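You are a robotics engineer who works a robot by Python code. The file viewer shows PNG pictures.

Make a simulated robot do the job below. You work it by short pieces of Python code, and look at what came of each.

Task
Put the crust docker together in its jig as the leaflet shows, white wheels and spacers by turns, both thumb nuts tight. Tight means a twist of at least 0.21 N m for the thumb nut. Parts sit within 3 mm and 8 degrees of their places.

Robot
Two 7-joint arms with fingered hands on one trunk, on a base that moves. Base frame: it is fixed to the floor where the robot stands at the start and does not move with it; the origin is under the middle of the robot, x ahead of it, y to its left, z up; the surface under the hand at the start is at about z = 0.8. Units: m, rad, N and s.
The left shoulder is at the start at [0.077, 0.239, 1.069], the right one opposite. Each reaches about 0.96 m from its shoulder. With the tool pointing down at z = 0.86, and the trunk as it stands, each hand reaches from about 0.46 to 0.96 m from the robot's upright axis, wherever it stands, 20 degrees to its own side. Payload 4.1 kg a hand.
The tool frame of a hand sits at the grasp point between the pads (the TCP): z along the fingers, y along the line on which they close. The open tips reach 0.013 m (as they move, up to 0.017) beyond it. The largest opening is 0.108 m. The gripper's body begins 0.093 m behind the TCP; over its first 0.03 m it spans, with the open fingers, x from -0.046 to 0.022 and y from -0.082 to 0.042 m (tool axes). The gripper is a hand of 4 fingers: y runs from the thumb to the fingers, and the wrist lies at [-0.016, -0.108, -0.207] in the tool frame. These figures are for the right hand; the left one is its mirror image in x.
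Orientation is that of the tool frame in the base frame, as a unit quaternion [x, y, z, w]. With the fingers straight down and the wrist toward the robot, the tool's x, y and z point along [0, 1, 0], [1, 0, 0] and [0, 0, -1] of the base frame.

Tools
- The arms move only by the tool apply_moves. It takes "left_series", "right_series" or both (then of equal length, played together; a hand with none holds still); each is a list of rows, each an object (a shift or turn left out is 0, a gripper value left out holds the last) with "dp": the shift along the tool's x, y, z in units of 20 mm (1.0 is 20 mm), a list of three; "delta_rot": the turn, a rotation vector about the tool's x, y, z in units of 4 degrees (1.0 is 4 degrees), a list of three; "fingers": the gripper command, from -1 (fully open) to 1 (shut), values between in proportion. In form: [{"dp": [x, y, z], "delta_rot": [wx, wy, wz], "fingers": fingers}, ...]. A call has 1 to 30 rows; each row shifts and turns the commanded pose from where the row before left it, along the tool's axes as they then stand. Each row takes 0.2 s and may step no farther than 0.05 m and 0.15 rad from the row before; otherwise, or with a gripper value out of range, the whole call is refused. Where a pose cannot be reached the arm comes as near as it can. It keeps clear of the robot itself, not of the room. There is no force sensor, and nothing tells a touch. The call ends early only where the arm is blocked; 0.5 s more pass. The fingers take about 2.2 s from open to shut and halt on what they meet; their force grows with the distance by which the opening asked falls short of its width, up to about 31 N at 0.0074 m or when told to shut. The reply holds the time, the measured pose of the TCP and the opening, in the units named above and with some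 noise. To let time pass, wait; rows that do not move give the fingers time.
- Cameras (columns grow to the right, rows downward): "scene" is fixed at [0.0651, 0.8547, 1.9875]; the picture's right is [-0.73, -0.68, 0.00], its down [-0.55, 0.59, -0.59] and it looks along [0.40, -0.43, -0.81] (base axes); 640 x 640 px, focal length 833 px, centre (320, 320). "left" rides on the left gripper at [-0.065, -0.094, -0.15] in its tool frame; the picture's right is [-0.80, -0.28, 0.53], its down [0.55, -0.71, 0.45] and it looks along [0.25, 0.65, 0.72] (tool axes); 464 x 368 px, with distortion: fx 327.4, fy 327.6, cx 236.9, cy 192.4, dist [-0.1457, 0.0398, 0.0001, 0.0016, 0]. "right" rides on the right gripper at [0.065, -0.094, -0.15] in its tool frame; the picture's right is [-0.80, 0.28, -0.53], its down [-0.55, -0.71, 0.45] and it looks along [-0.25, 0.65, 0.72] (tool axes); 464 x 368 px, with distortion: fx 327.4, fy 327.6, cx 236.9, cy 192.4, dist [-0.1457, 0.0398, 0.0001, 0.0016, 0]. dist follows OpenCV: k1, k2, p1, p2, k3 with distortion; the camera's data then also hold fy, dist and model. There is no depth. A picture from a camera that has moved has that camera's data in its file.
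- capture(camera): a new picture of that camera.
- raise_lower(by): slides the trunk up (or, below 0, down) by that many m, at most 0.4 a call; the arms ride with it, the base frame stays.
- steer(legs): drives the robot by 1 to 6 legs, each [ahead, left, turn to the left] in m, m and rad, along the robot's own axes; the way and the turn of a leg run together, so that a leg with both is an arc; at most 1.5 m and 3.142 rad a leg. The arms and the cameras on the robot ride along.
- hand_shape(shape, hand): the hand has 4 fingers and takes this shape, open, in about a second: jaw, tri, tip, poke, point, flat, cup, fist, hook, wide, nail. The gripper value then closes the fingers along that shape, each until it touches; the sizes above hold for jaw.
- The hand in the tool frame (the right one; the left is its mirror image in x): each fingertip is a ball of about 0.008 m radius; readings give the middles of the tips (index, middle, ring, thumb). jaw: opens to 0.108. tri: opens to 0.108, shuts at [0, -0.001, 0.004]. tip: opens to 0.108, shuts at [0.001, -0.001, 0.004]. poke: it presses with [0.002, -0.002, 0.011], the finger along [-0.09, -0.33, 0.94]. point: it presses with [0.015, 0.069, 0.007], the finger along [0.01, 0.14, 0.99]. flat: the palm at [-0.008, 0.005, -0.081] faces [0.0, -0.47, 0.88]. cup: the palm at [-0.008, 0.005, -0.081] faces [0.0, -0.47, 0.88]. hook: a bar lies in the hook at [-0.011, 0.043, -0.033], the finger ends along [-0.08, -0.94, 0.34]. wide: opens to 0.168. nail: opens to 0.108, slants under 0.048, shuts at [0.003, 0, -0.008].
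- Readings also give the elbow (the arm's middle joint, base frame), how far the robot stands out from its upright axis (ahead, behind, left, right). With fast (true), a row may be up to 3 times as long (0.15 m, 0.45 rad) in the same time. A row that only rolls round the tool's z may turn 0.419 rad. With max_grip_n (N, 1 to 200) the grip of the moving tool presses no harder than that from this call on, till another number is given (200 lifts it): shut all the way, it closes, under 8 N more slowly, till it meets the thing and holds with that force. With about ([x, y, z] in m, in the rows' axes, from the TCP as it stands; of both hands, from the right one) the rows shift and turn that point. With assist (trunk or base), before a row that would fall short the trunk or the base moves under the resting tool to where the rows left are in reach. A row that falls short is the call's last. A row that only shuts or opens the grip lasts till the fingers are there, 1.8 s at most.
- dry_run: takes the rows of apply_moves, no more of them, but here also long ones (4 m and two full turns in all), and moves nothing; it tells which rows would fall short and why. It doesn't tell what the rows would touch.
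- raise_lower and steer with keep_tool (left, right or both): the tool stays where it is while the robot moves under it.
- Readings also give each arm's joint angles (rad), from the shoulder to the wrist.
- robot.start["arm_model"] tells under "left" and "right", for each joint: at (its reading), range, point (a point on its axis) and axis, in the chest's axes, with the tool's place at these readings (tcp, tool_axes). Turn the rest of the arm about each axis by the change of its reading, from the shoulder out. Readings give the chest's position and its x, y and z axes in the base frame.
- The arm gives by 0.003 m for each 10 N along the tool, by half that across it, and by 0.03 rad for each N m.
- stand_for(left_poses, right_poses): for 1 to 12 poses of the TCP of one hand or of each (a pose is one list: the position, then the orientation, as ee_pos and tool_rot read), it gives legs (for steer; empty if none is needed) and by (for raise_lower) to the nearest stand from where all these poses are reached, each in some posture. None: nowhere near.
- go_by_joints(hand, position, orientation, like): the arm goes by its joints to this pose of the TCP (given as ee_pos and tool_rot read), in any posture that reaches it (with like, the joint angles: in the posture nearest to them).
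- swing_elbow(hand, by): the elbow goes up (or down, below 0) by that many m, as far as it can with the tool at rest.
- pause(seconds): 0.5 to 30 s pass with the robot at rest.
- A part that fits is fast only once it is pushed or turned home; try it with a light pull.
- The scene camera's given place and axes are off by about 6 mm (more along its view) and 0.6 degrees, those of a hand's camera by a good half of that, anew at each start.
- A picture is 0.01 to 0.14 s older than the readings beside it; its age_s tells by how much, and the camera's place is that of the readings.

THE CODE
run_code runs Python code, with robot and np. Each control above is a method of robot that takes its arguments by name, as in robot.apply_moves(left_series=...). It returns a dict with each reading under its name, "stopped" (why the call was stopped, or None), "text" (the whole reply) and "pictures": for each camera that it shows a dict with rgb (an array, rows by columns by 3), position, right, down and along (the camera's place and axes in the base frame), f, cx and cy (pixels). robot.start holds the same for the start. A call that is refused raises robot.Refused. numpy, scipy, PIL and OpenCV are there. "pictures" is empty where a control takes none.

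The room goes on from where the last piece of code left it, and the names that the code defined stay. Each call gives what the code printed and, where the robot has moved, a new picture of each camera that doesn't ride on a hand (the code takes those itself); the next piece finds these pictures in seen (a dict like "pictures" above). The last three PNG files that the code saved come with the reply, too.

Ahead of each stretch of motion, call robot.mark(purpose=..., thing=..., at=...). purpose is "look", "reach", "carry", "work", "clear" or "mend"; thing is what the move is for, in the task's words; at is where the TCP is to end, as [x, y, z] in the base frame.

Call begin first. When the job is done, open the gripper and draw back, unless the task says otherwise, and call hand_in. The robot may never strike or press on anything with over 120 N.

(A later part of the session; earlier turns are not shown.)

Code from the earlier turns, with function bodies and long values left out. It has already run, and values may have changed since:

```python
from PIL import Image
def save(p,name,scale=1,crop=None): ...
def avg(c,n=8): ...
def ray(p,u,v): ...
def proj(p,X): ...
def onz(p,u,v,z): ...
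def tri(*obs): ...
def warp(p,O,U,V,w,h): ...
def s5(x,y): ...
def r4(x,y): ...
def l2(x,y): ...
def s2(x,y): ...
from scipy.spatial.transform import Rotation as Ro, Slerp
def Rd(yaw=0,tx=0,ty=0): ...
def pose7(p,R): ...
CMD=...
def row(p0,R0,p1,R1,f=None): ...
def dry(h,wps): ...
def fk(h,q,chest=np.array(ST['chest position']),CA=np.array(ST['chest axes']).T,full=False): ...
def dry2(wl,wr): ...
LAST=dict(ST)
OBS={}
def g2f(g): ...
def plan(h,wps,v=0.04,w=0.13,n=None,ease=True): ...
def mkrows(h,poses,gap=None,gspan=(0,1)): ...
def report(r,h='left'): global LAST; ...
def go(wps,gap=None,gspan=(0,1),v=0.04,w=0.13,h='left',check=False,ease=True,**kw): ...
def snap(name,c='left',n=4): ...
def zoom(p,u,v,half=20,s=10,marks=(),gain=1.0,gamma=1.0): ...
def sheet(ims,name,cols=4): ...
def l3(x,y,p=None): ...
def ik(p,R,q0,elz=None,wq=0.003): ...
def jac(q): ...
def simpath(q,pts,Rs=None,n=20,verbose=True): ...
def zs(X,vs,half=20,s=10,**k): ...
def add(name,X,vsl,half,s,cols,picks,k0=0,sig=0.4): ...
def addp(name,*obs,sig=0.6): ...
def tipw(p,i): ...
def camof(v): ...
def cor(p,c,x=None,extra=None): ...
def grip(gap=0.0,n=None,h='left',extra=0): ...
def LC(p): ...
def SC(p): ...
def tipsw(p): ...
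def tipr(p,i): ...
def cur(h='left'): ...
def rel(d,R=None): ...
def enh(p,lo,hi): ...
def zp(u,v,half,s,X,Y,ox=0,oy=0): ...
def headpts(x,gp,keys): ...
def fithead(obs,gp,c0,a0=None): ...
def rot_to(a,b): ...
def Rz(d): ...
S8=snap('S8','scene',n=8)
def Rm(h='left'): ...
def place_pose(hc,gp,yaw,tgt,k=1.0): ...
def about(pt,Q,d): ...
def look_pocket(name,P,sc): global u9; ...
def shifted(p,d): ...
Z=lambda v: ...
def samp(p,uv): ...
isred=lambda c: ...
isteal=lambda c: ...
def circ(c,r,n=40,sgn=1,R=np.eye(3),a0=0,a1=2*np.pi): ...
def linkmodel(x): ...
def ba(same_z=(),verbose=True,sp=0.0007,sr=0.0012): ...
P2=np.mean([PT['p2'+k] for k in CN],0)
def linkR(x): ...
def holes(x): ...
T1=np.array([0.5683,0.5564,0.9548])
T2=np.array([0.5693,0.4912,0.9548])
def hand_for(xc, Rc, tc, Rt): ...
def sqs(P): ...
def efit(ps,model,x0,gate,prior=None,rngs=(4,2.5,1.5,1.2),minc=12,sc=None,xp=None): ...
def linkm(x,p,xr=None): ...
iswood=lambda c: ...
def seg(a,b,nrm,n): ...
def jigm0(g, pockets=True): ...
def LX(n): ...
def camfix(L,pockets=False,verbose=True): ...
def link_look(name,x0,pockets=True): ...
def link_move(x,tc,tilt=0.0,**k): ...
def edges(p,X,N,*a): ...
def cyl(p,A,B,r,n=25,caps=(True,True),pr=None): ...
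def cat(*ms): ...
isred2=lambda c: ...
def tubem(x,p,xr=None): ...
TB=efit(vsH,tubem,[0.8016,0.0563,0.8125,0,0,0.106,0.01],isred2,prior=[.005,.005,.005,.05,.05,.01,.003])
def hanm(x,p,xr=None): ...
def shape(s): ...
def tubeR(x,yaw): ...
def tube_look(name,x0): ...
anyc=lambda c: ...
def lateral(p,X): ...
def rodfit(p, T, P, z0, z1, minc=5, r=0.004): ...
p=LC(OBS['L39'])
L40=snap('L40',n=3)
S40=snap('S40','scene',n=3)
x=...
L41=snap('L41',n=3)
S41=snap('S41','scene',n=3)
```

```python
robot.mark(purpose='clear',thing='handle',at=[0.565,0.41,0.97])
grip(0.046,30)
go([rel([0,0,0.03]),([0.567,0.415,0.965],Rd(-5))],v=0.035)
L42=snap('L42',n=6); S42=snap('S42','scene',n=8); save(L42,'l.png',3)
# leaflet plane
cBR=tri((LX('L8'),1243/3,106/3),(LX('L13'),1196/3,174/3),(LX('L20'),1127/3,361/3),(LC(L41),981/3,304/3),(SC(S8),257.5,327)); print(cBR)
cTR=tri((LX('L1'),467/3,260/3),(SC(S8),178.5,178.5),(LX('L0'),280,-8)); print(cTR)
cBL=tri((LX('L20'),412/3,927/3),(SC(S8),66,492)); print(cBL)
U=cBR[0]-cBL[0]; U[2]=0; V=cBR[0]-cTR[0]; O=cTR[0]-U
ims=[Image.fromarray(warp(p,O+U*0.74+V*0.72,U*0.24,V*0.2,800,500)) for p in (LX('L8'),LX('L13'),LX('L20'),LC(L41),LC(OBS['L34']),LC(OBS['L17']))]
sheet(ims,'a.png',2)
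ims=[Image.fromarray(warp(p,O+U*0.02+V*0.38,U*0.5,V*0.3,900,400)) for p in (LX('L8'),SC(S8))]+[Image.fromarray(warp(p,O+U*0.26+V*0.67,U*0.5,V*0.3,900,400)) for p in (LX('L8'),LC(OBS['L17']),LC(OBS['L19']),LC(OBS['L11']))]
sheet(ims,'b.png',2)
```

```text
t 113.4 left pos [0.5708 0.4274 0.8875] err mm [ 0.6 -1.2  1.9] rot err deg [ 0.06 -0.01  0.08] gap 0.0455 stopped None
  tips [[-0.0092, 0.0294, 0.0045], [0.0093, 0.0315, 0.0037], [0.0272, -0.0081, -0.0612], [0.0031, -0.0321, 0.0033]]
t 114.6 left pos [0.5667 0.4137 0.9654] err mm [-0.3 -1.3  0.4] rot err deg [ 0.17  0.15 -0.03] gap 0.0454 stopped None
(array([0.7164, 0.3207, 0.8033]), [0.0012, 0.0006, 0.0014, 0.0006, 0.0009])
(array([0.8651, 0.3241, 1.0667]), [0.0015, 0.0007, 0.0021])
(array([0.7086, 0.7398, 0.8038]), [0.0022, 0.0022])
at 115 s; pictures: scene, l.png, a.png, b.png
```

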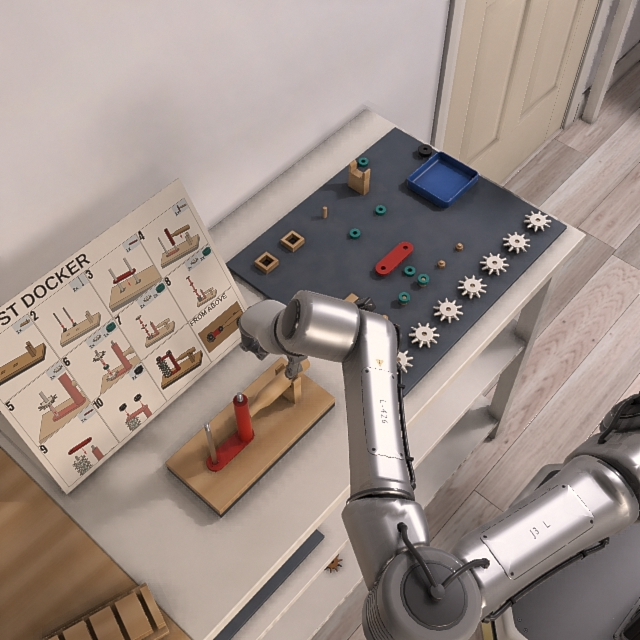

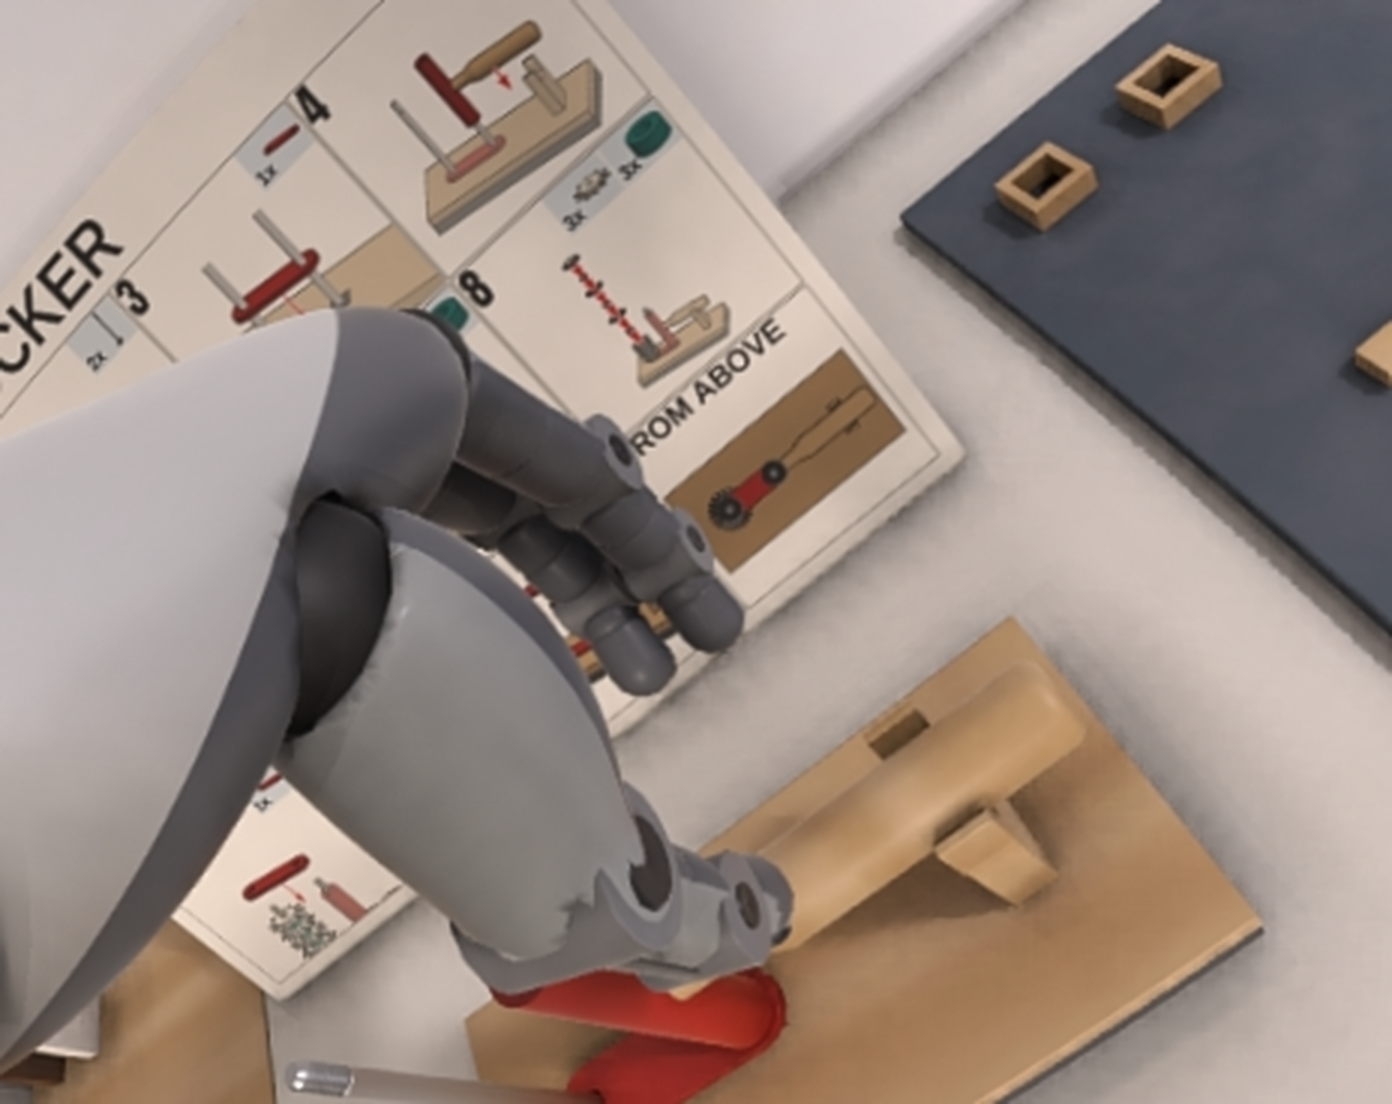

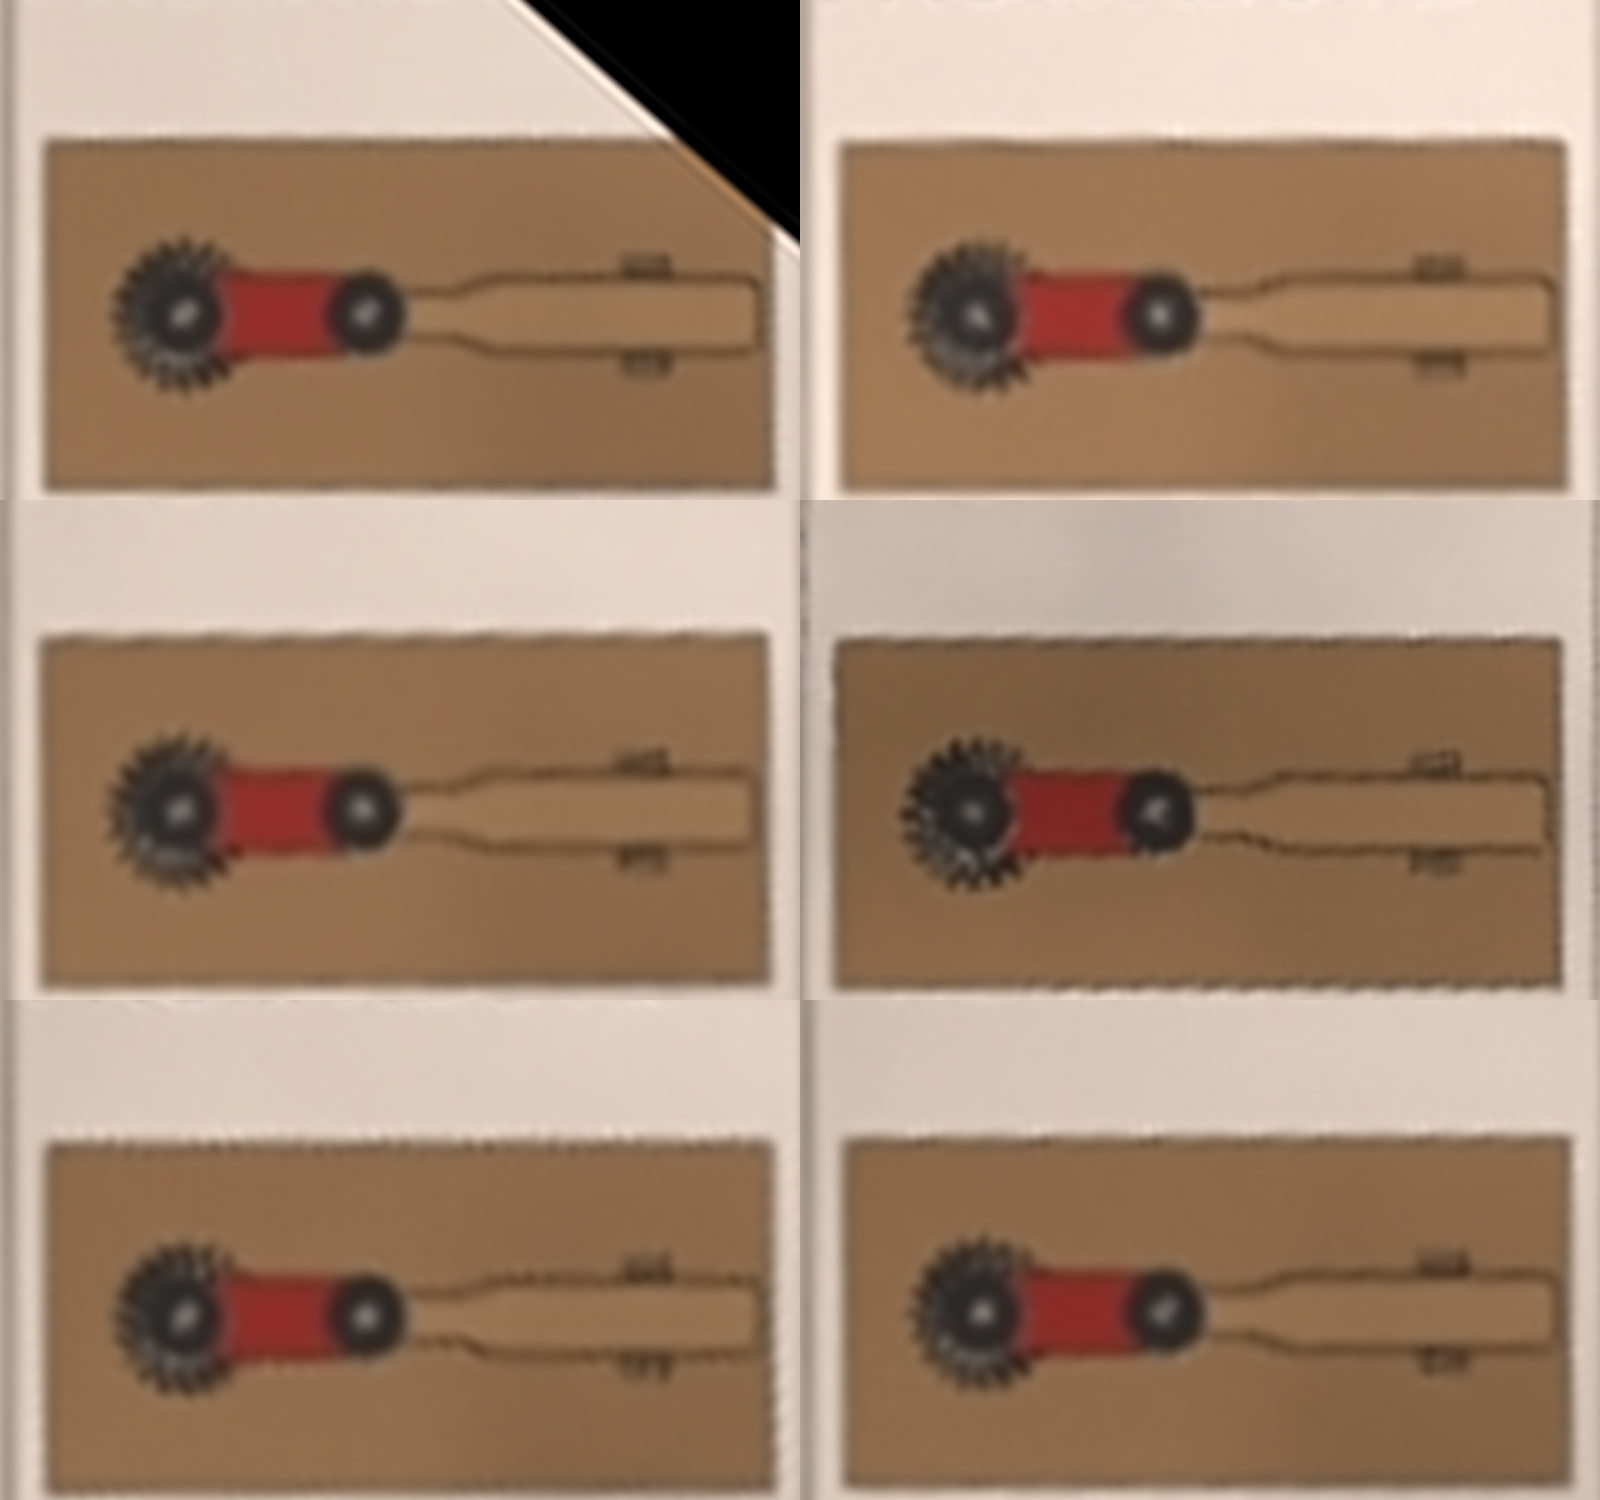

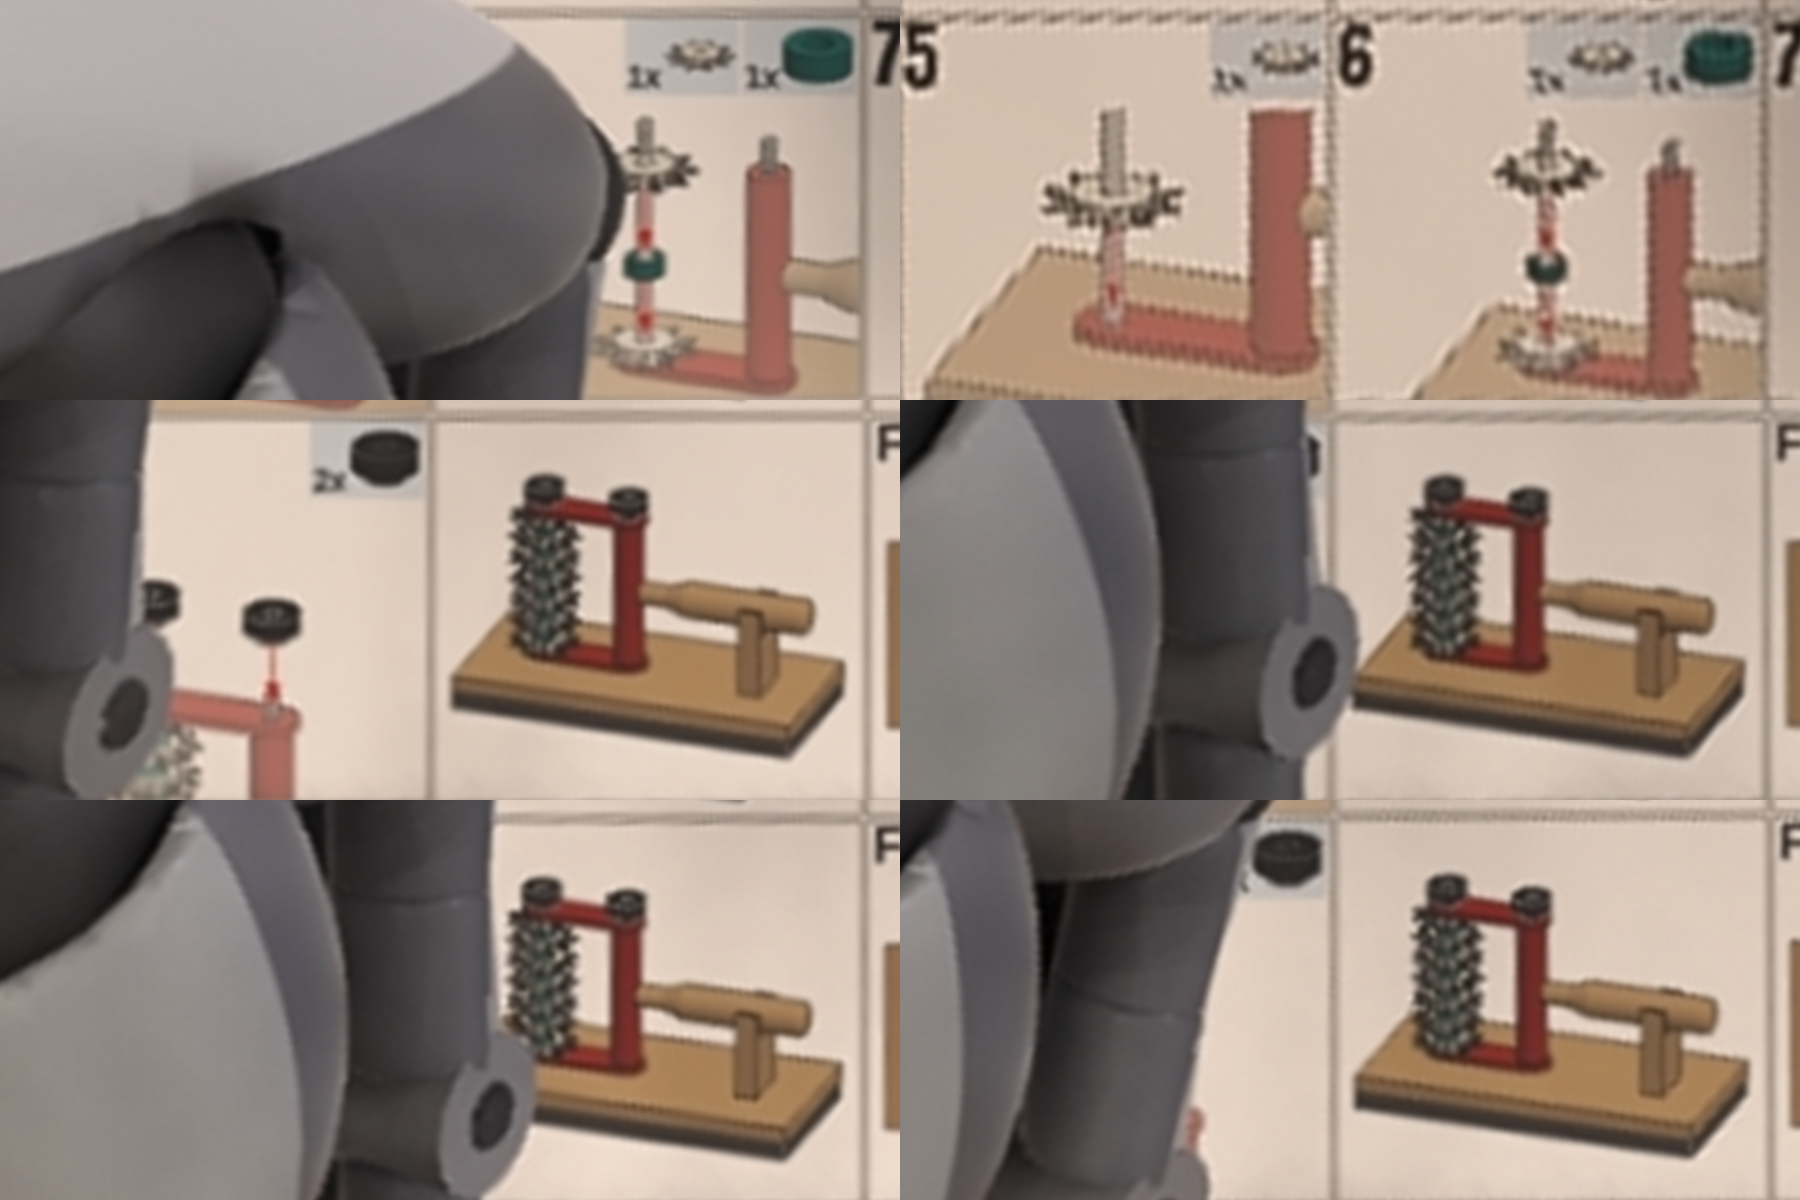

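```python
def topview(p,c,half,z,n=400):
    return warp(p,[c[0]+half,c[1]+half,z],[0,-2*half,0],[-2*half,0,0],n,n)
def wheel_scene(p,c,z=0.824):
    c=np.array(c[:2],float)
    for it in range(3):
        im=topview(p,c,0.033,z,200).astype(float).mean(2); m=np.clip((im-np.percentile(im,30))/(np.percentile(im,92)-np.percentile(im,30)),0,1); m[m<0.25]=0
        g=np.linspace(0.033,-0.033,200); Xg,Yg=np.meshgrid(g,g,indexing='ij'); rr=np.hypot(Xg,Yg); m[rr>0.031]=0
        c=c+[(m*Xg).sum()/m.sum(),(m*Yg).sum()/m.sum()]
    ph=np.degrees(np.angle((m*(rr>0.018)*np.exp(10j*np.arctan2(Yg,Xg))).sum()))/10
    return c,ph
WH={}; ims=[]
for k,uv in {7:(397.5,360),6:(424,335),5:(448,310),4:(472,286),3:(494,263),2:(516,242),1:(537,220)}.items():
    c,ph=wheel_scene(SC(S8),onz(SC(S8),*uv,0.824)); WH[k]=(c,ph); print(k,c,round(ph,1)); ims.append(Image.fromarray(topview(SC(S8),c,0.04,0.824)))
sheet(ims,'a.png')
Image.fromarray(warp(SC(S8),[0.88,0.3,0.82],[0,-0.6,0],[-0.45,0,0],1600,1200)).save('b.png')
for y in (0,-20,-40,-60):
    print(y,dry('left',[([0.53,0.25,0.93],Rd(y)),([*WH[7][0],0.87],Rd(y)),([*WH[7][0],0.815],Rd(y)),([*WH[7][0],0.9],Rd(y)),([0.55,0.4,0.99],Rd(y/2)),([0.568,0.556,0.97],Rd())])['text'].split('left fingertips')[0])
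```

```text
7 [0.4841 0.2191] -17.0
6 [0.4845 0.1483] 5.2
5 [0.4865 0.0788] -9.1
4 [0.4873 0.0083] 13.2
3 [ 0.4896 -0.0618] -1.0
2 [ 0.49   -0.1316] -14.4
1 [ 0.4913 -0.2087] -12.6
0 left hand would fall short: row 2, 3, 4, 5 (row 2: joint 4, 6 at its end (1 is at the shoulder); short by 0.07 m and 0.0 rad; another posture of the arm reaches the last pose; with assist the robot looks for a place from which the rows are in reach)

-20 left hand would fall short: row 2, 3, 4, 5 (row 2: joint 4, 6 at its end (1 is at the shoulder); short by 0.046 m and 0.0 rad; another posture of the arm reaches the last pose; with assist the robot looks for a place from which the rows are in reach)

-40 every row is in reach

-60 every row is in reach
at 115 s; pictures: scene, a.png, b.png
```

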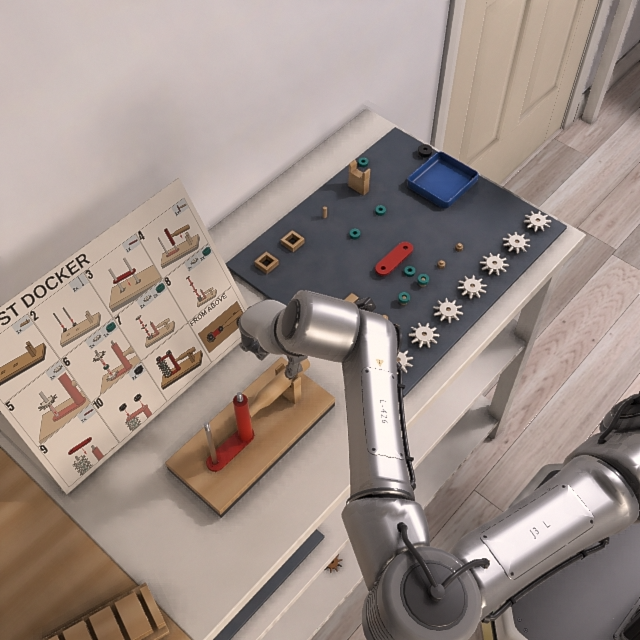

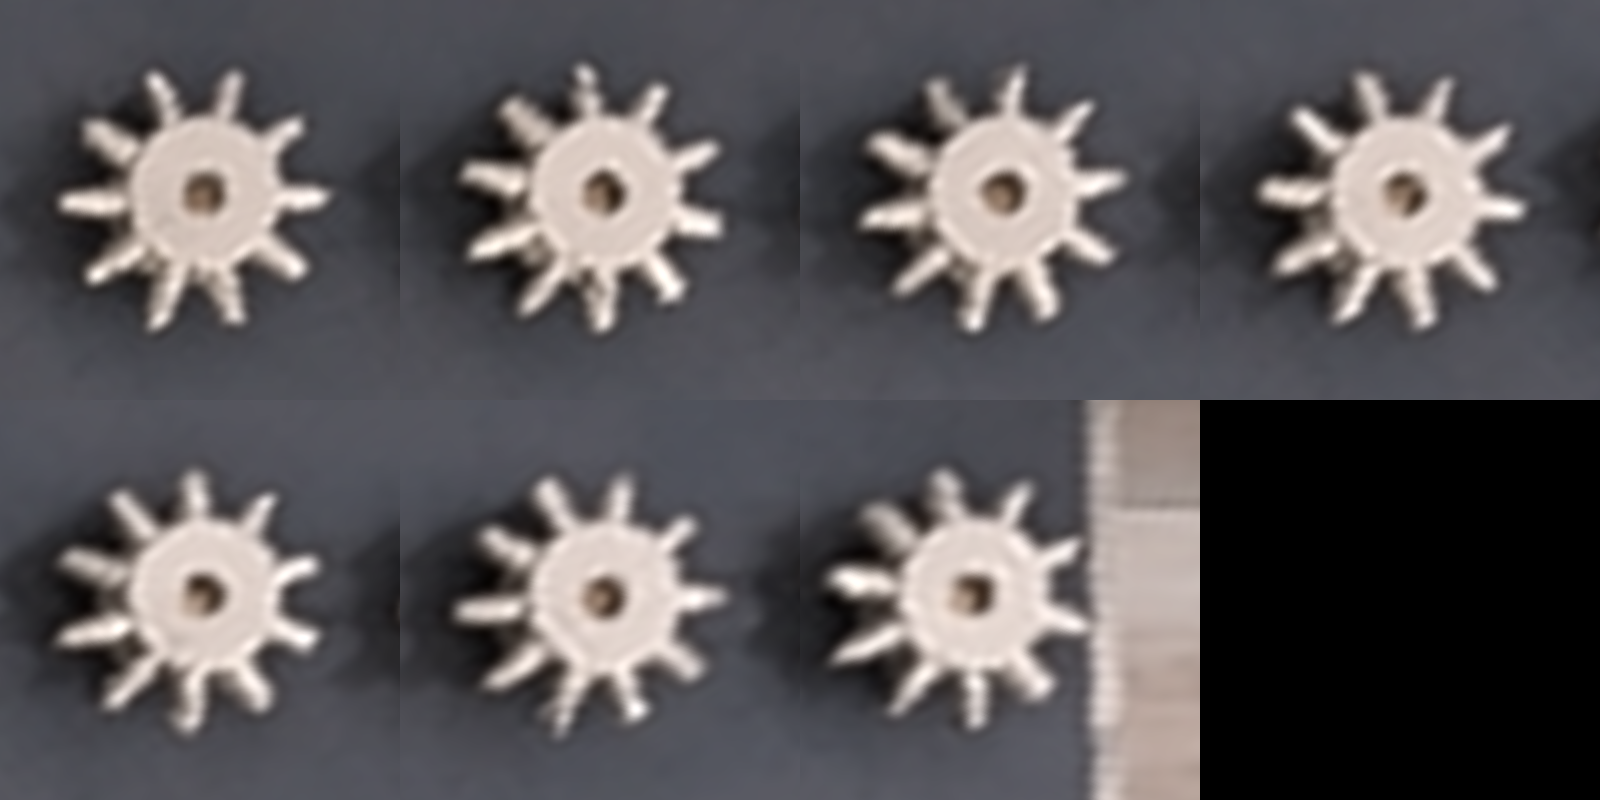

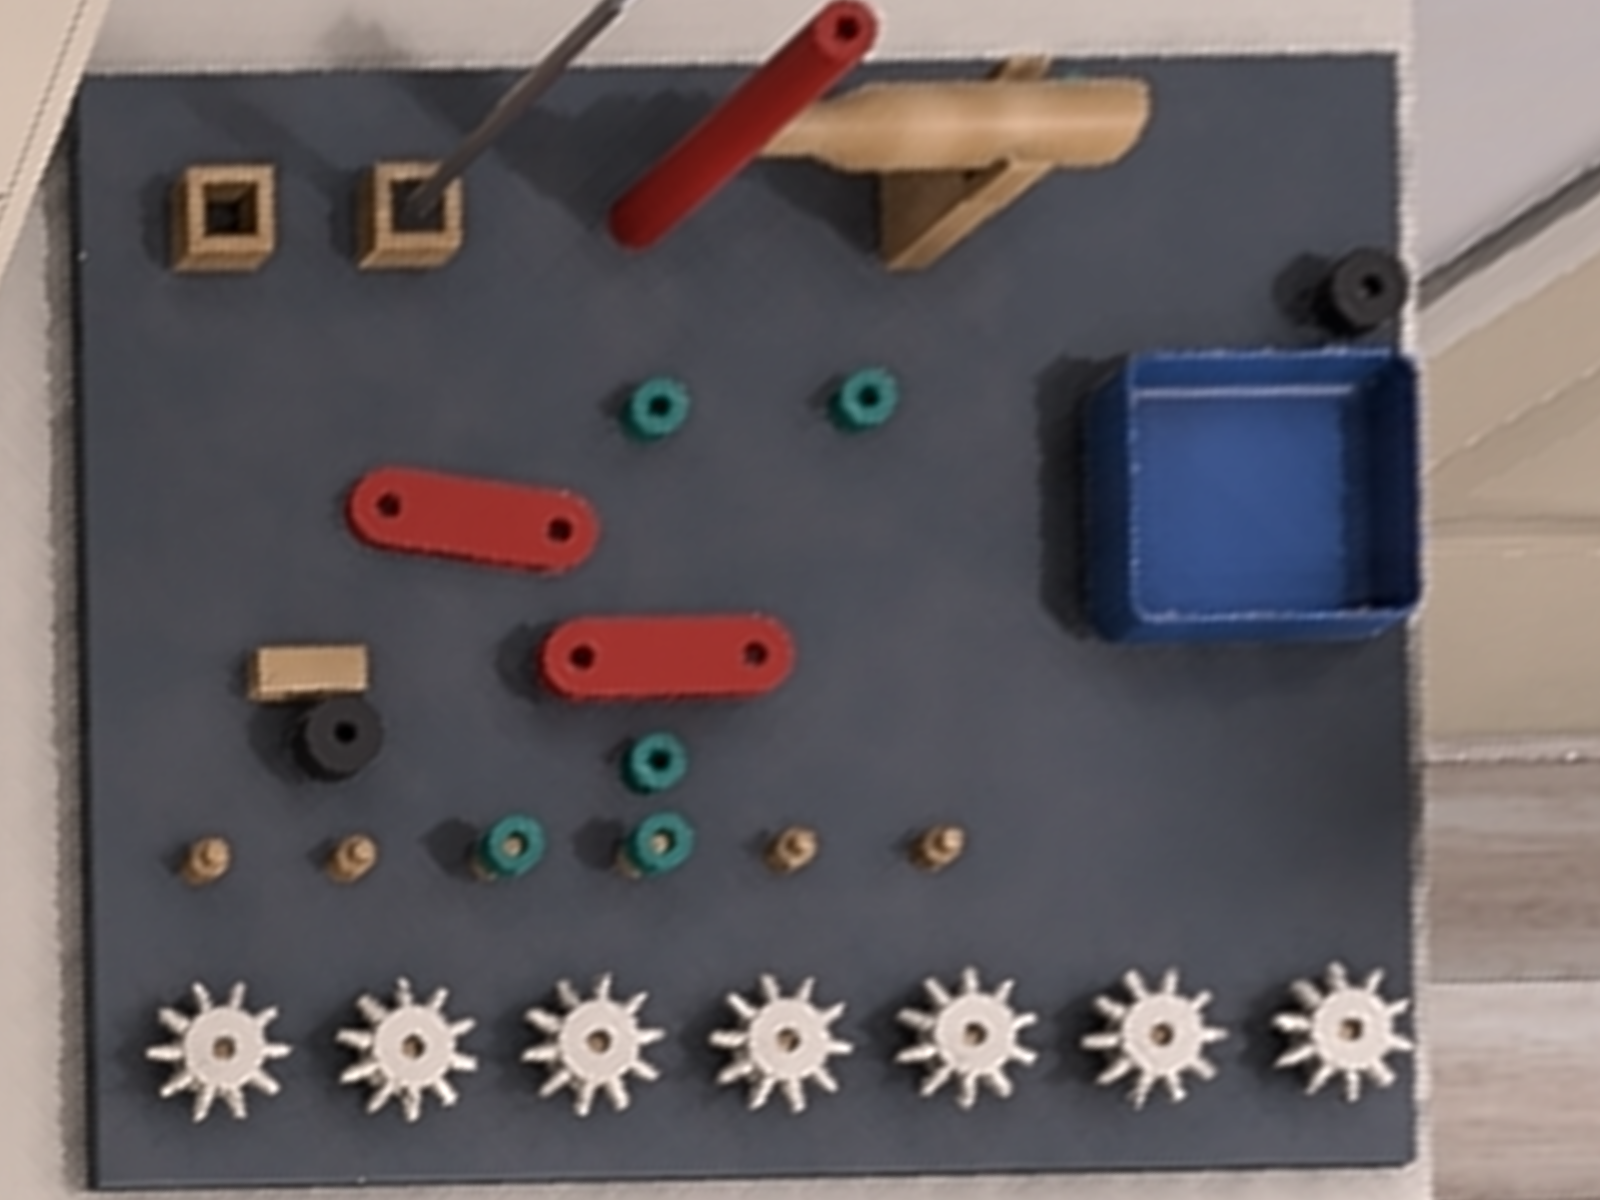

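```python
WH[1]=(np.array([0.4922,-0.2025]),-1.0)
c,ph=WH[7]; yw=ph+18-72
robot.mark(purpose='reach',thing='first wheel',at=[*c,0.815])
shape('nail')
wps=[([0.545,0.33,0.96],Rd(-30)),([0.495,0.235,0.905],Rd(yw+8)),([*c,0.86],Rd(yw))]
print(dry('left',wps+[([*c,0.812],Rd(yw))])['text'][:100])
go(wps,gap=0.048,check=True,max_grip_n=30); print(LAST['left_joint angles'],LAST['left_elbow'],LAST['left_fingertips'])
L43=snap('L43',n=4); save(L43,'l.png',3)
sheet([zoom(L43,*proj(LC(L43),[*c,0.824]),56,8,marks=[proj(LC(L43),[*c,0.824])]),Image.fromarray(topview(LC(L43),c,0.04,0.824,896))],'a.png')
```

```text
t 115.5 left pos [0.5664 0.4138 0.9652] err mm [-0.6 -1.2  0.2] rot err deg [ 0.17  0.15 -0.03] gap 0.1027 stopped None
every row is in reach
left fingertips at the last pose, as now bent (base frame): [[0.501, 0.165, 0.
t 118.2 left pos [0.4837 0.2171 0.8605] err mm [-0.4 -2.   0.5] rot err deg [-0.02  0.11  0.12] gap 0.0527 stopped None
[0.759, 1.372, -0.67, 2.396, 1.611, -1.016, -0.091] [0.2436, 0.5861, 1.0459] [[0.0005, 0.0307, -0.0052], [0.0094, -0.0047, -0.0516], [0.027, -0.0073, -0.0602], [0.0025, -0.0318, -0.0068]]
at 118 s; pictures: scene, l.png, a.png
```

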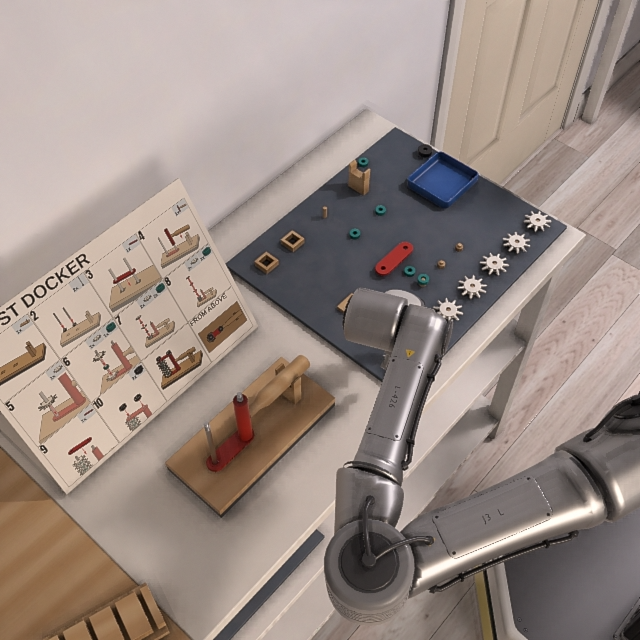

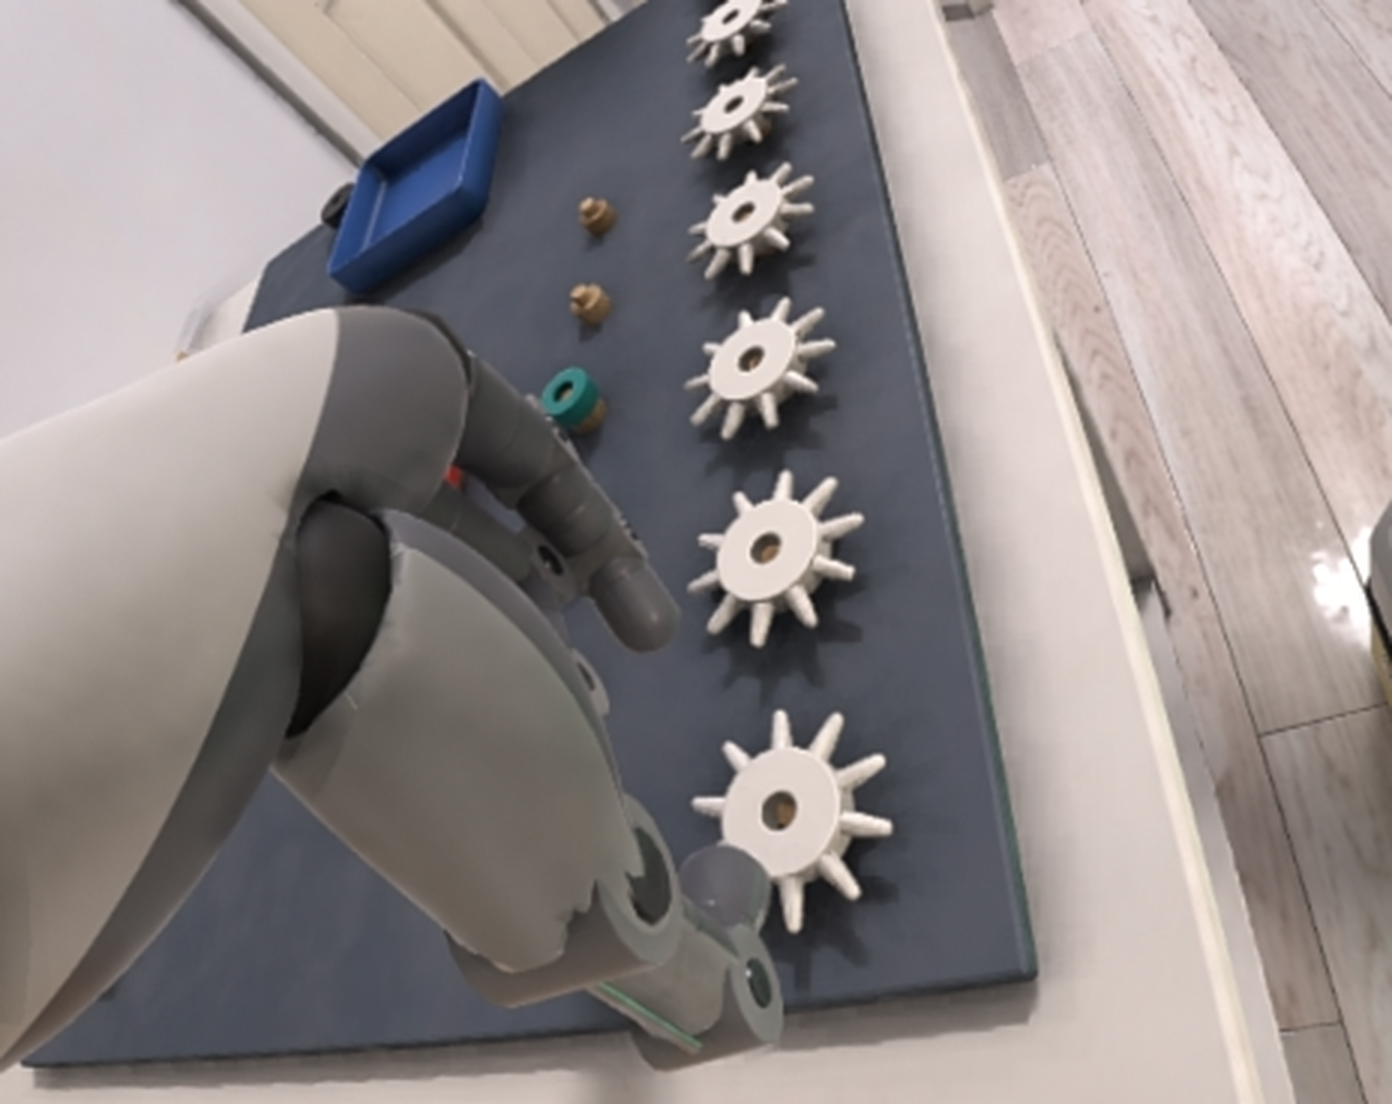

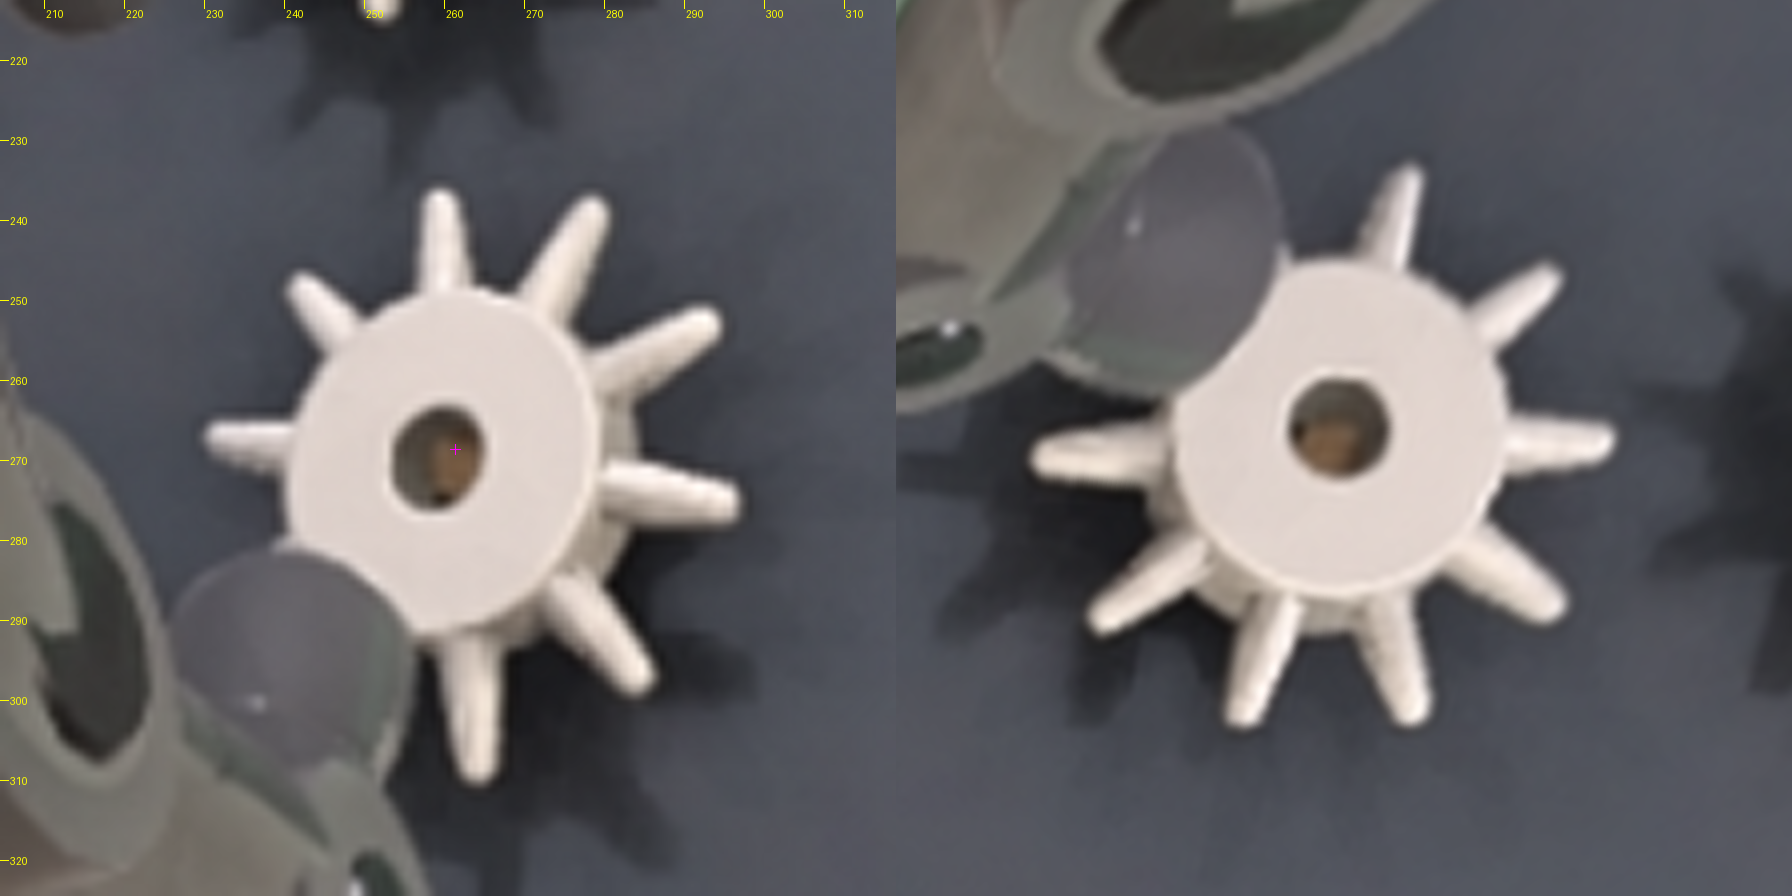

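```python
iswhite=lambda c:(c.min(-1)>105)&(c.max(-1)-c.min(-1)<0.22*c.max(-1))
WG=dict(rh=0.015,ri=0.0045,t=0.008,R=0.026,r0=0.0025,r1=0.0015)
def partR(x): return Ro.from_rotvec([x[4],x[5],0]).as_matrix()@Ro.from_euler('z',x[3]).as_matrix()
def ring(c,r,R,n,sgn=1,a=None):
    a=np.linspace(0,2*np.pi,n,endpoint=False) if a is None else a; D=np.stack([np.cos(a),np.sin(a),0*a],1)@R.T
    return c+r*D,sgn*D,np.cross(R[:,2],D)
def wheelm(x,p,xr=None):
    g=WG if len(x)==6 else dict(zip(WG,x[6:])); R=partR(x); c=x[:3]; m=c-R[:,2]*g['t']/2; cam=p['position']
    parts=[ring(c,g['rh'],R,0,1,np.radians(np.add.outer(np.arange(10)*36,[11,16,20,25]).ravel())),ring(c,g['ri'],R,24,-1)]
    a=np.radians(np.arange(10)*36); D=np.stack([np.cos(a),np.sin(a),0*a],1)@R.T
    Nn=np.cross(D,cam-m); Nn/=np.linalg.norm(Nn,axis=1,keepdims=True)
    for rho in np.linspace(g['rh']+0.0045,g['R']-0.002,4):
        rr=g['r0']+(g['r1']-g['r0'])*(rho-g['rh'])/(g['R']-g['rh'])
        for s in(1,-1): parts.append((m+D*rho+s*Nn*rr,s*Nn,D))
    v=(cam-m)/np.linalg.norm(cam-m); Dp=D-np.outer(D@v,v); Dp/=np.linalg.norm(Dp,axis=1,keepdims=True)
    parts.append((m+D*(g['R']-g['r1'])+Dp*g['r1'],Dp,Nn))
    return cat(*parts)
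edges.inner=True
res=[]
for k in(7,6,5):
    c,ph=WH[k]; x0=np.r_[c+[0.0015,0],0.826,np.radians(ph),0,0,list(WG.values())]
    x=efit([LC(L43)],wheelm,x0[:6],iswhite,prior=[.005,.005,1e-5,.2,1e-4,1e-4],rngs=(4,2.5,1.5))
    x=efit([LC(L43),SC(S8)],wheelm,np.r_[x,x0[6:]],iswhite,prior=[.005,.005,.005,.2,1e-4,1e-4]+[.002]*6,rngs=(2,1.5,1.2)); print(k,x[:3],np.degrees(x[3]),(x[6:]*1000).round(2),efit.rms,efit.n); res.append(x)
x=efit([LC(L43)],wheelm,res[0],iswhite,prior=[.005,.005,1e-5,.2,1e-4,1e-4]+[.002]*6,rngs=(1.5,1.2)); print(x[:3],np.degrees(x[3]),(x[6:]*1000).round(2),efit.rms,efit.n)
sheet([zoom(L43,262,270,45,10,marks=[proj(LC(L43),wheelm(x,LC(L43))[0])]),zoom(L43,258,185,45,10,marks=[proj(LC(L43),wheelm(res[1],LC(L43))[0])])],'a.png')
```

```text
7 [0.483  0.2215 0.8294] -16.813867605762205 [14.82  4.37  7.19 25.63  2.69  1.33] 0.19 [129, 154]
6 [0.4864 0.1481 0.8241] 5.2846415478672775 [15.19  4.46  7.24 26.23  2.76  1.45] 0.21 [149, 153]
5 [0.4884 0.0782 0.8243] -8.949304425823811 [15.26  4.38  7.   26.15  2.56  1.26] 0.24 [147, 153]
[0.483  0.2216 0.8294] -16.70914875823193 [14.75  4.39  7.42 25.52  2.67  1.34] 0.07 [128]
at 118 s; pictures: a.png
```

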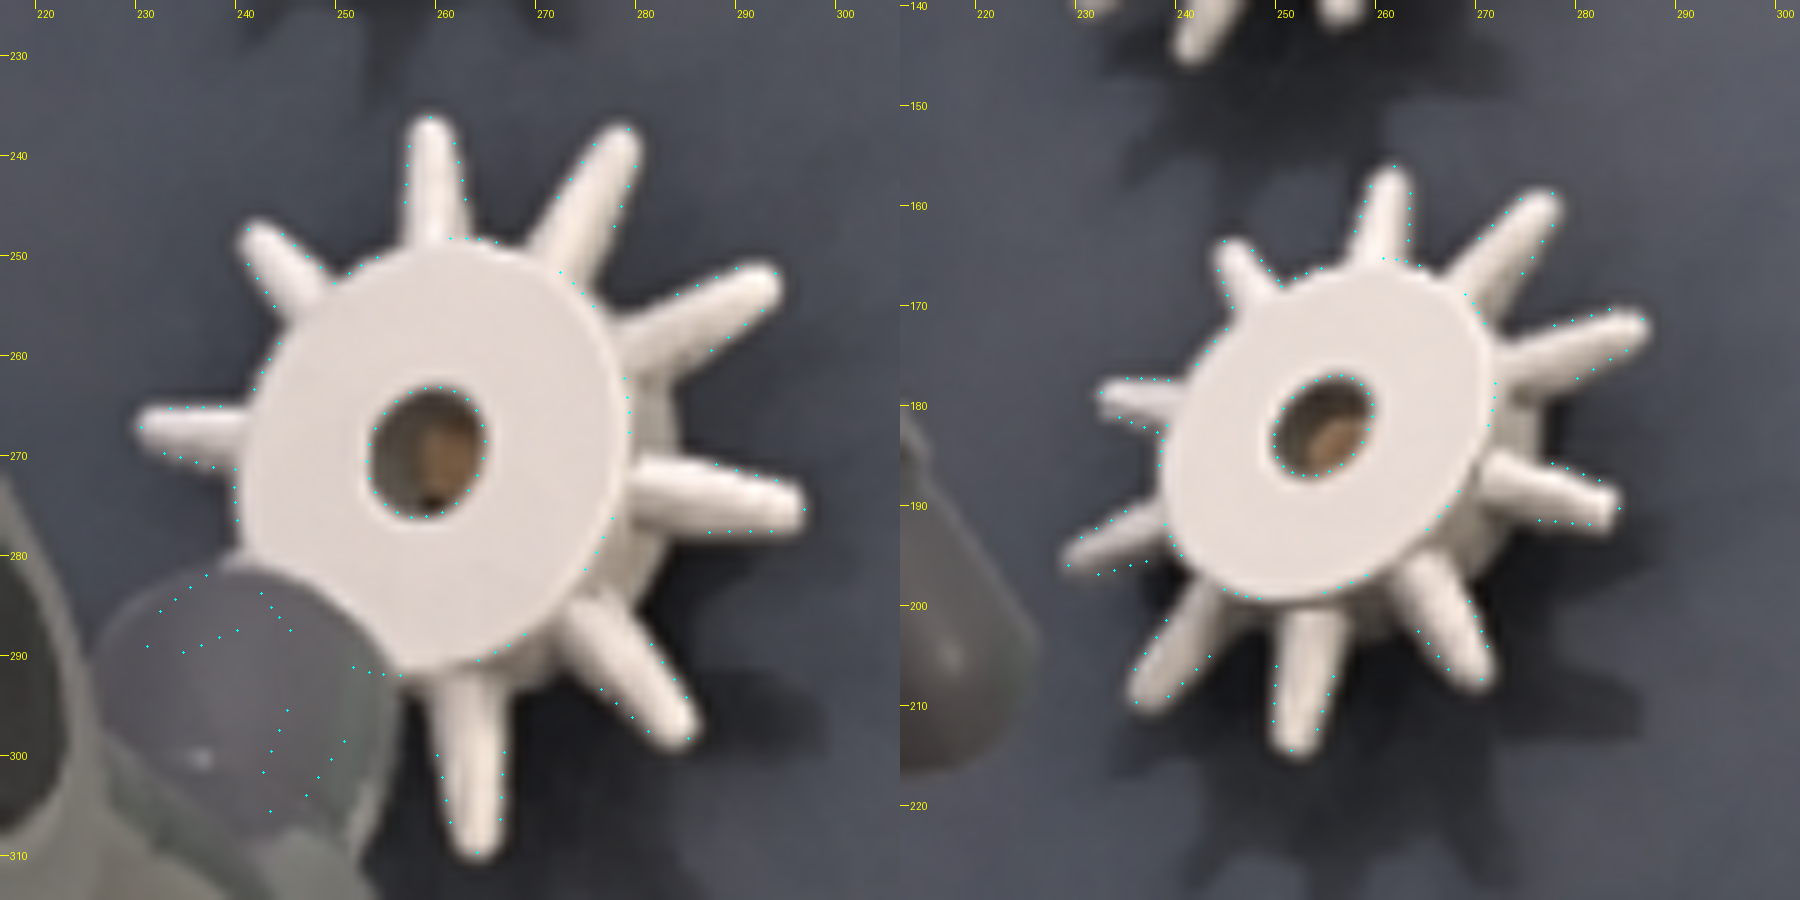

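```python
WG.update(rh=0.015,ri=0.00447,t=0.0074,R=0.026,r0=0.0027,r1=0.00136)
def wheel_on_peg(L,k):
    c,ph=WH[k]; edges.inner=True
    x=efit([LC(L)],wheelm,np.r_[c+[0.001,0],0.826,np.radians(ph),0,0],iswhite,prior=[.005,.005,1e-5,.2,1e-4,1e-4],rngs=(5,3,1.5,1.2)); print('wheel',x[:3],round(np.degrees(x[3]),1),efit.rms,efit.n); return x
def held_wheel(L,x0=None,C=None,prior=[.004,.004,.004,.2,.15,.15]):
    C=C or LC(L); edges.inner=True
    if x0 is None:
        R=L['cmd'][1]; x0=np.r_[np.array(L['rd']['left_ee_pos'])+R@[0,-0.001,-0.012],np.arctan2(R[1,1],R[0,1])+np.radians(18),0,0]
    x=efit([C],wheelm,x0,iswhite,prior=prior,rngs=(5,3,2,1.5,1.2),minc=8)
    print('held',x[:3],np.degrees(x[3:]).round(1),efit.rms,efit.n,'in tool mm',(L['cmd'][1].T@(x[:3]-L['rd']['left_ee_pos']-(C['position']-LC(L)['position']))*1000).round(1)); return x
x=wheel_on_peg(L43,7)
yw=np.degrees(x[3])+18-72; tc=np.r_[x[:2]+(CMD['left'][0]-cur())[:2],0.8138]
go([(tc+[0,0,0.02],Rd(yw)),(tc,Rd(yw))],gap=0.046,gspan=(0,.4),v=0.012); print(LAST['left_fingertips'])
L44=snap('L44',n=2)
grip(0,5,extra=1)
L45=snap('L45',n=2)
robot.mark(purpose='carry',thing='first wheel',at=[0.568,0.556,0.93])
go([rel([0,0,0.028])],v=0.008); print(LAST['left_fingertips'])
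L46=snap('L46',n=3); x=held_wheel(L46)
sheet([zoom(L44,235,245,60,5),zoom(L45,235,245,60,5),zoom(L46,235,245,60,5,marks=[proj(LC(L46),wheelm(x,LC(L46))[0])])],'a.png')
```

```text
wheel [0.4848 0.2203 0.826 ] -16.7 0.09 [128]
t 119.5 left pos [0.4853 0.2202 0.8144] err mm [ 0.2 -2.1  0.6] rot err deg [-0.04  0.23 -0.05] gap 0.0461 stopped None
[[0.0002, 0.0298, -0.0081], [0.0094, -0.0047, -0.0516], [0.0266, -0.0083, -0.0604], [0.0012, -0.0315, -0.0086]]
t 120.6 left pos [0.4846 0.2199 0.8162] err mm [-0.5 -2.4  2.4] rot err deg [-0.04  0.23 -0.05] gap 0.0341 stopped None
  tips [[-0.0007, 0.0228, -0.0063], [0.0094, -0.0047, -0.0516], [0.0266, -0.0083, -0.0604], [0.0002, -0.0285, -0.0085]]
t 122.1 left pos [0.4863 0.2212 0.8429] err mm [ 1.2 -1.1  1.1] rot err deg [ 0.07  0.25 -0.05] gap 0.0102 stopped None
[[-0.0041, 0.0065, -0.0067], [0.0096, -0.0042, -0.0509], [0.0266, -0.0083, -0.0604], [0.0001, -0.0188, -0.0081]]
held [0.4856 0.2214 0.8572] [-55.5  -9.8   6.9] 0.22 [21] in tool mm [ -0.6  -0.5 -14.3]
at 122 s; pictures: scene, a.png
```

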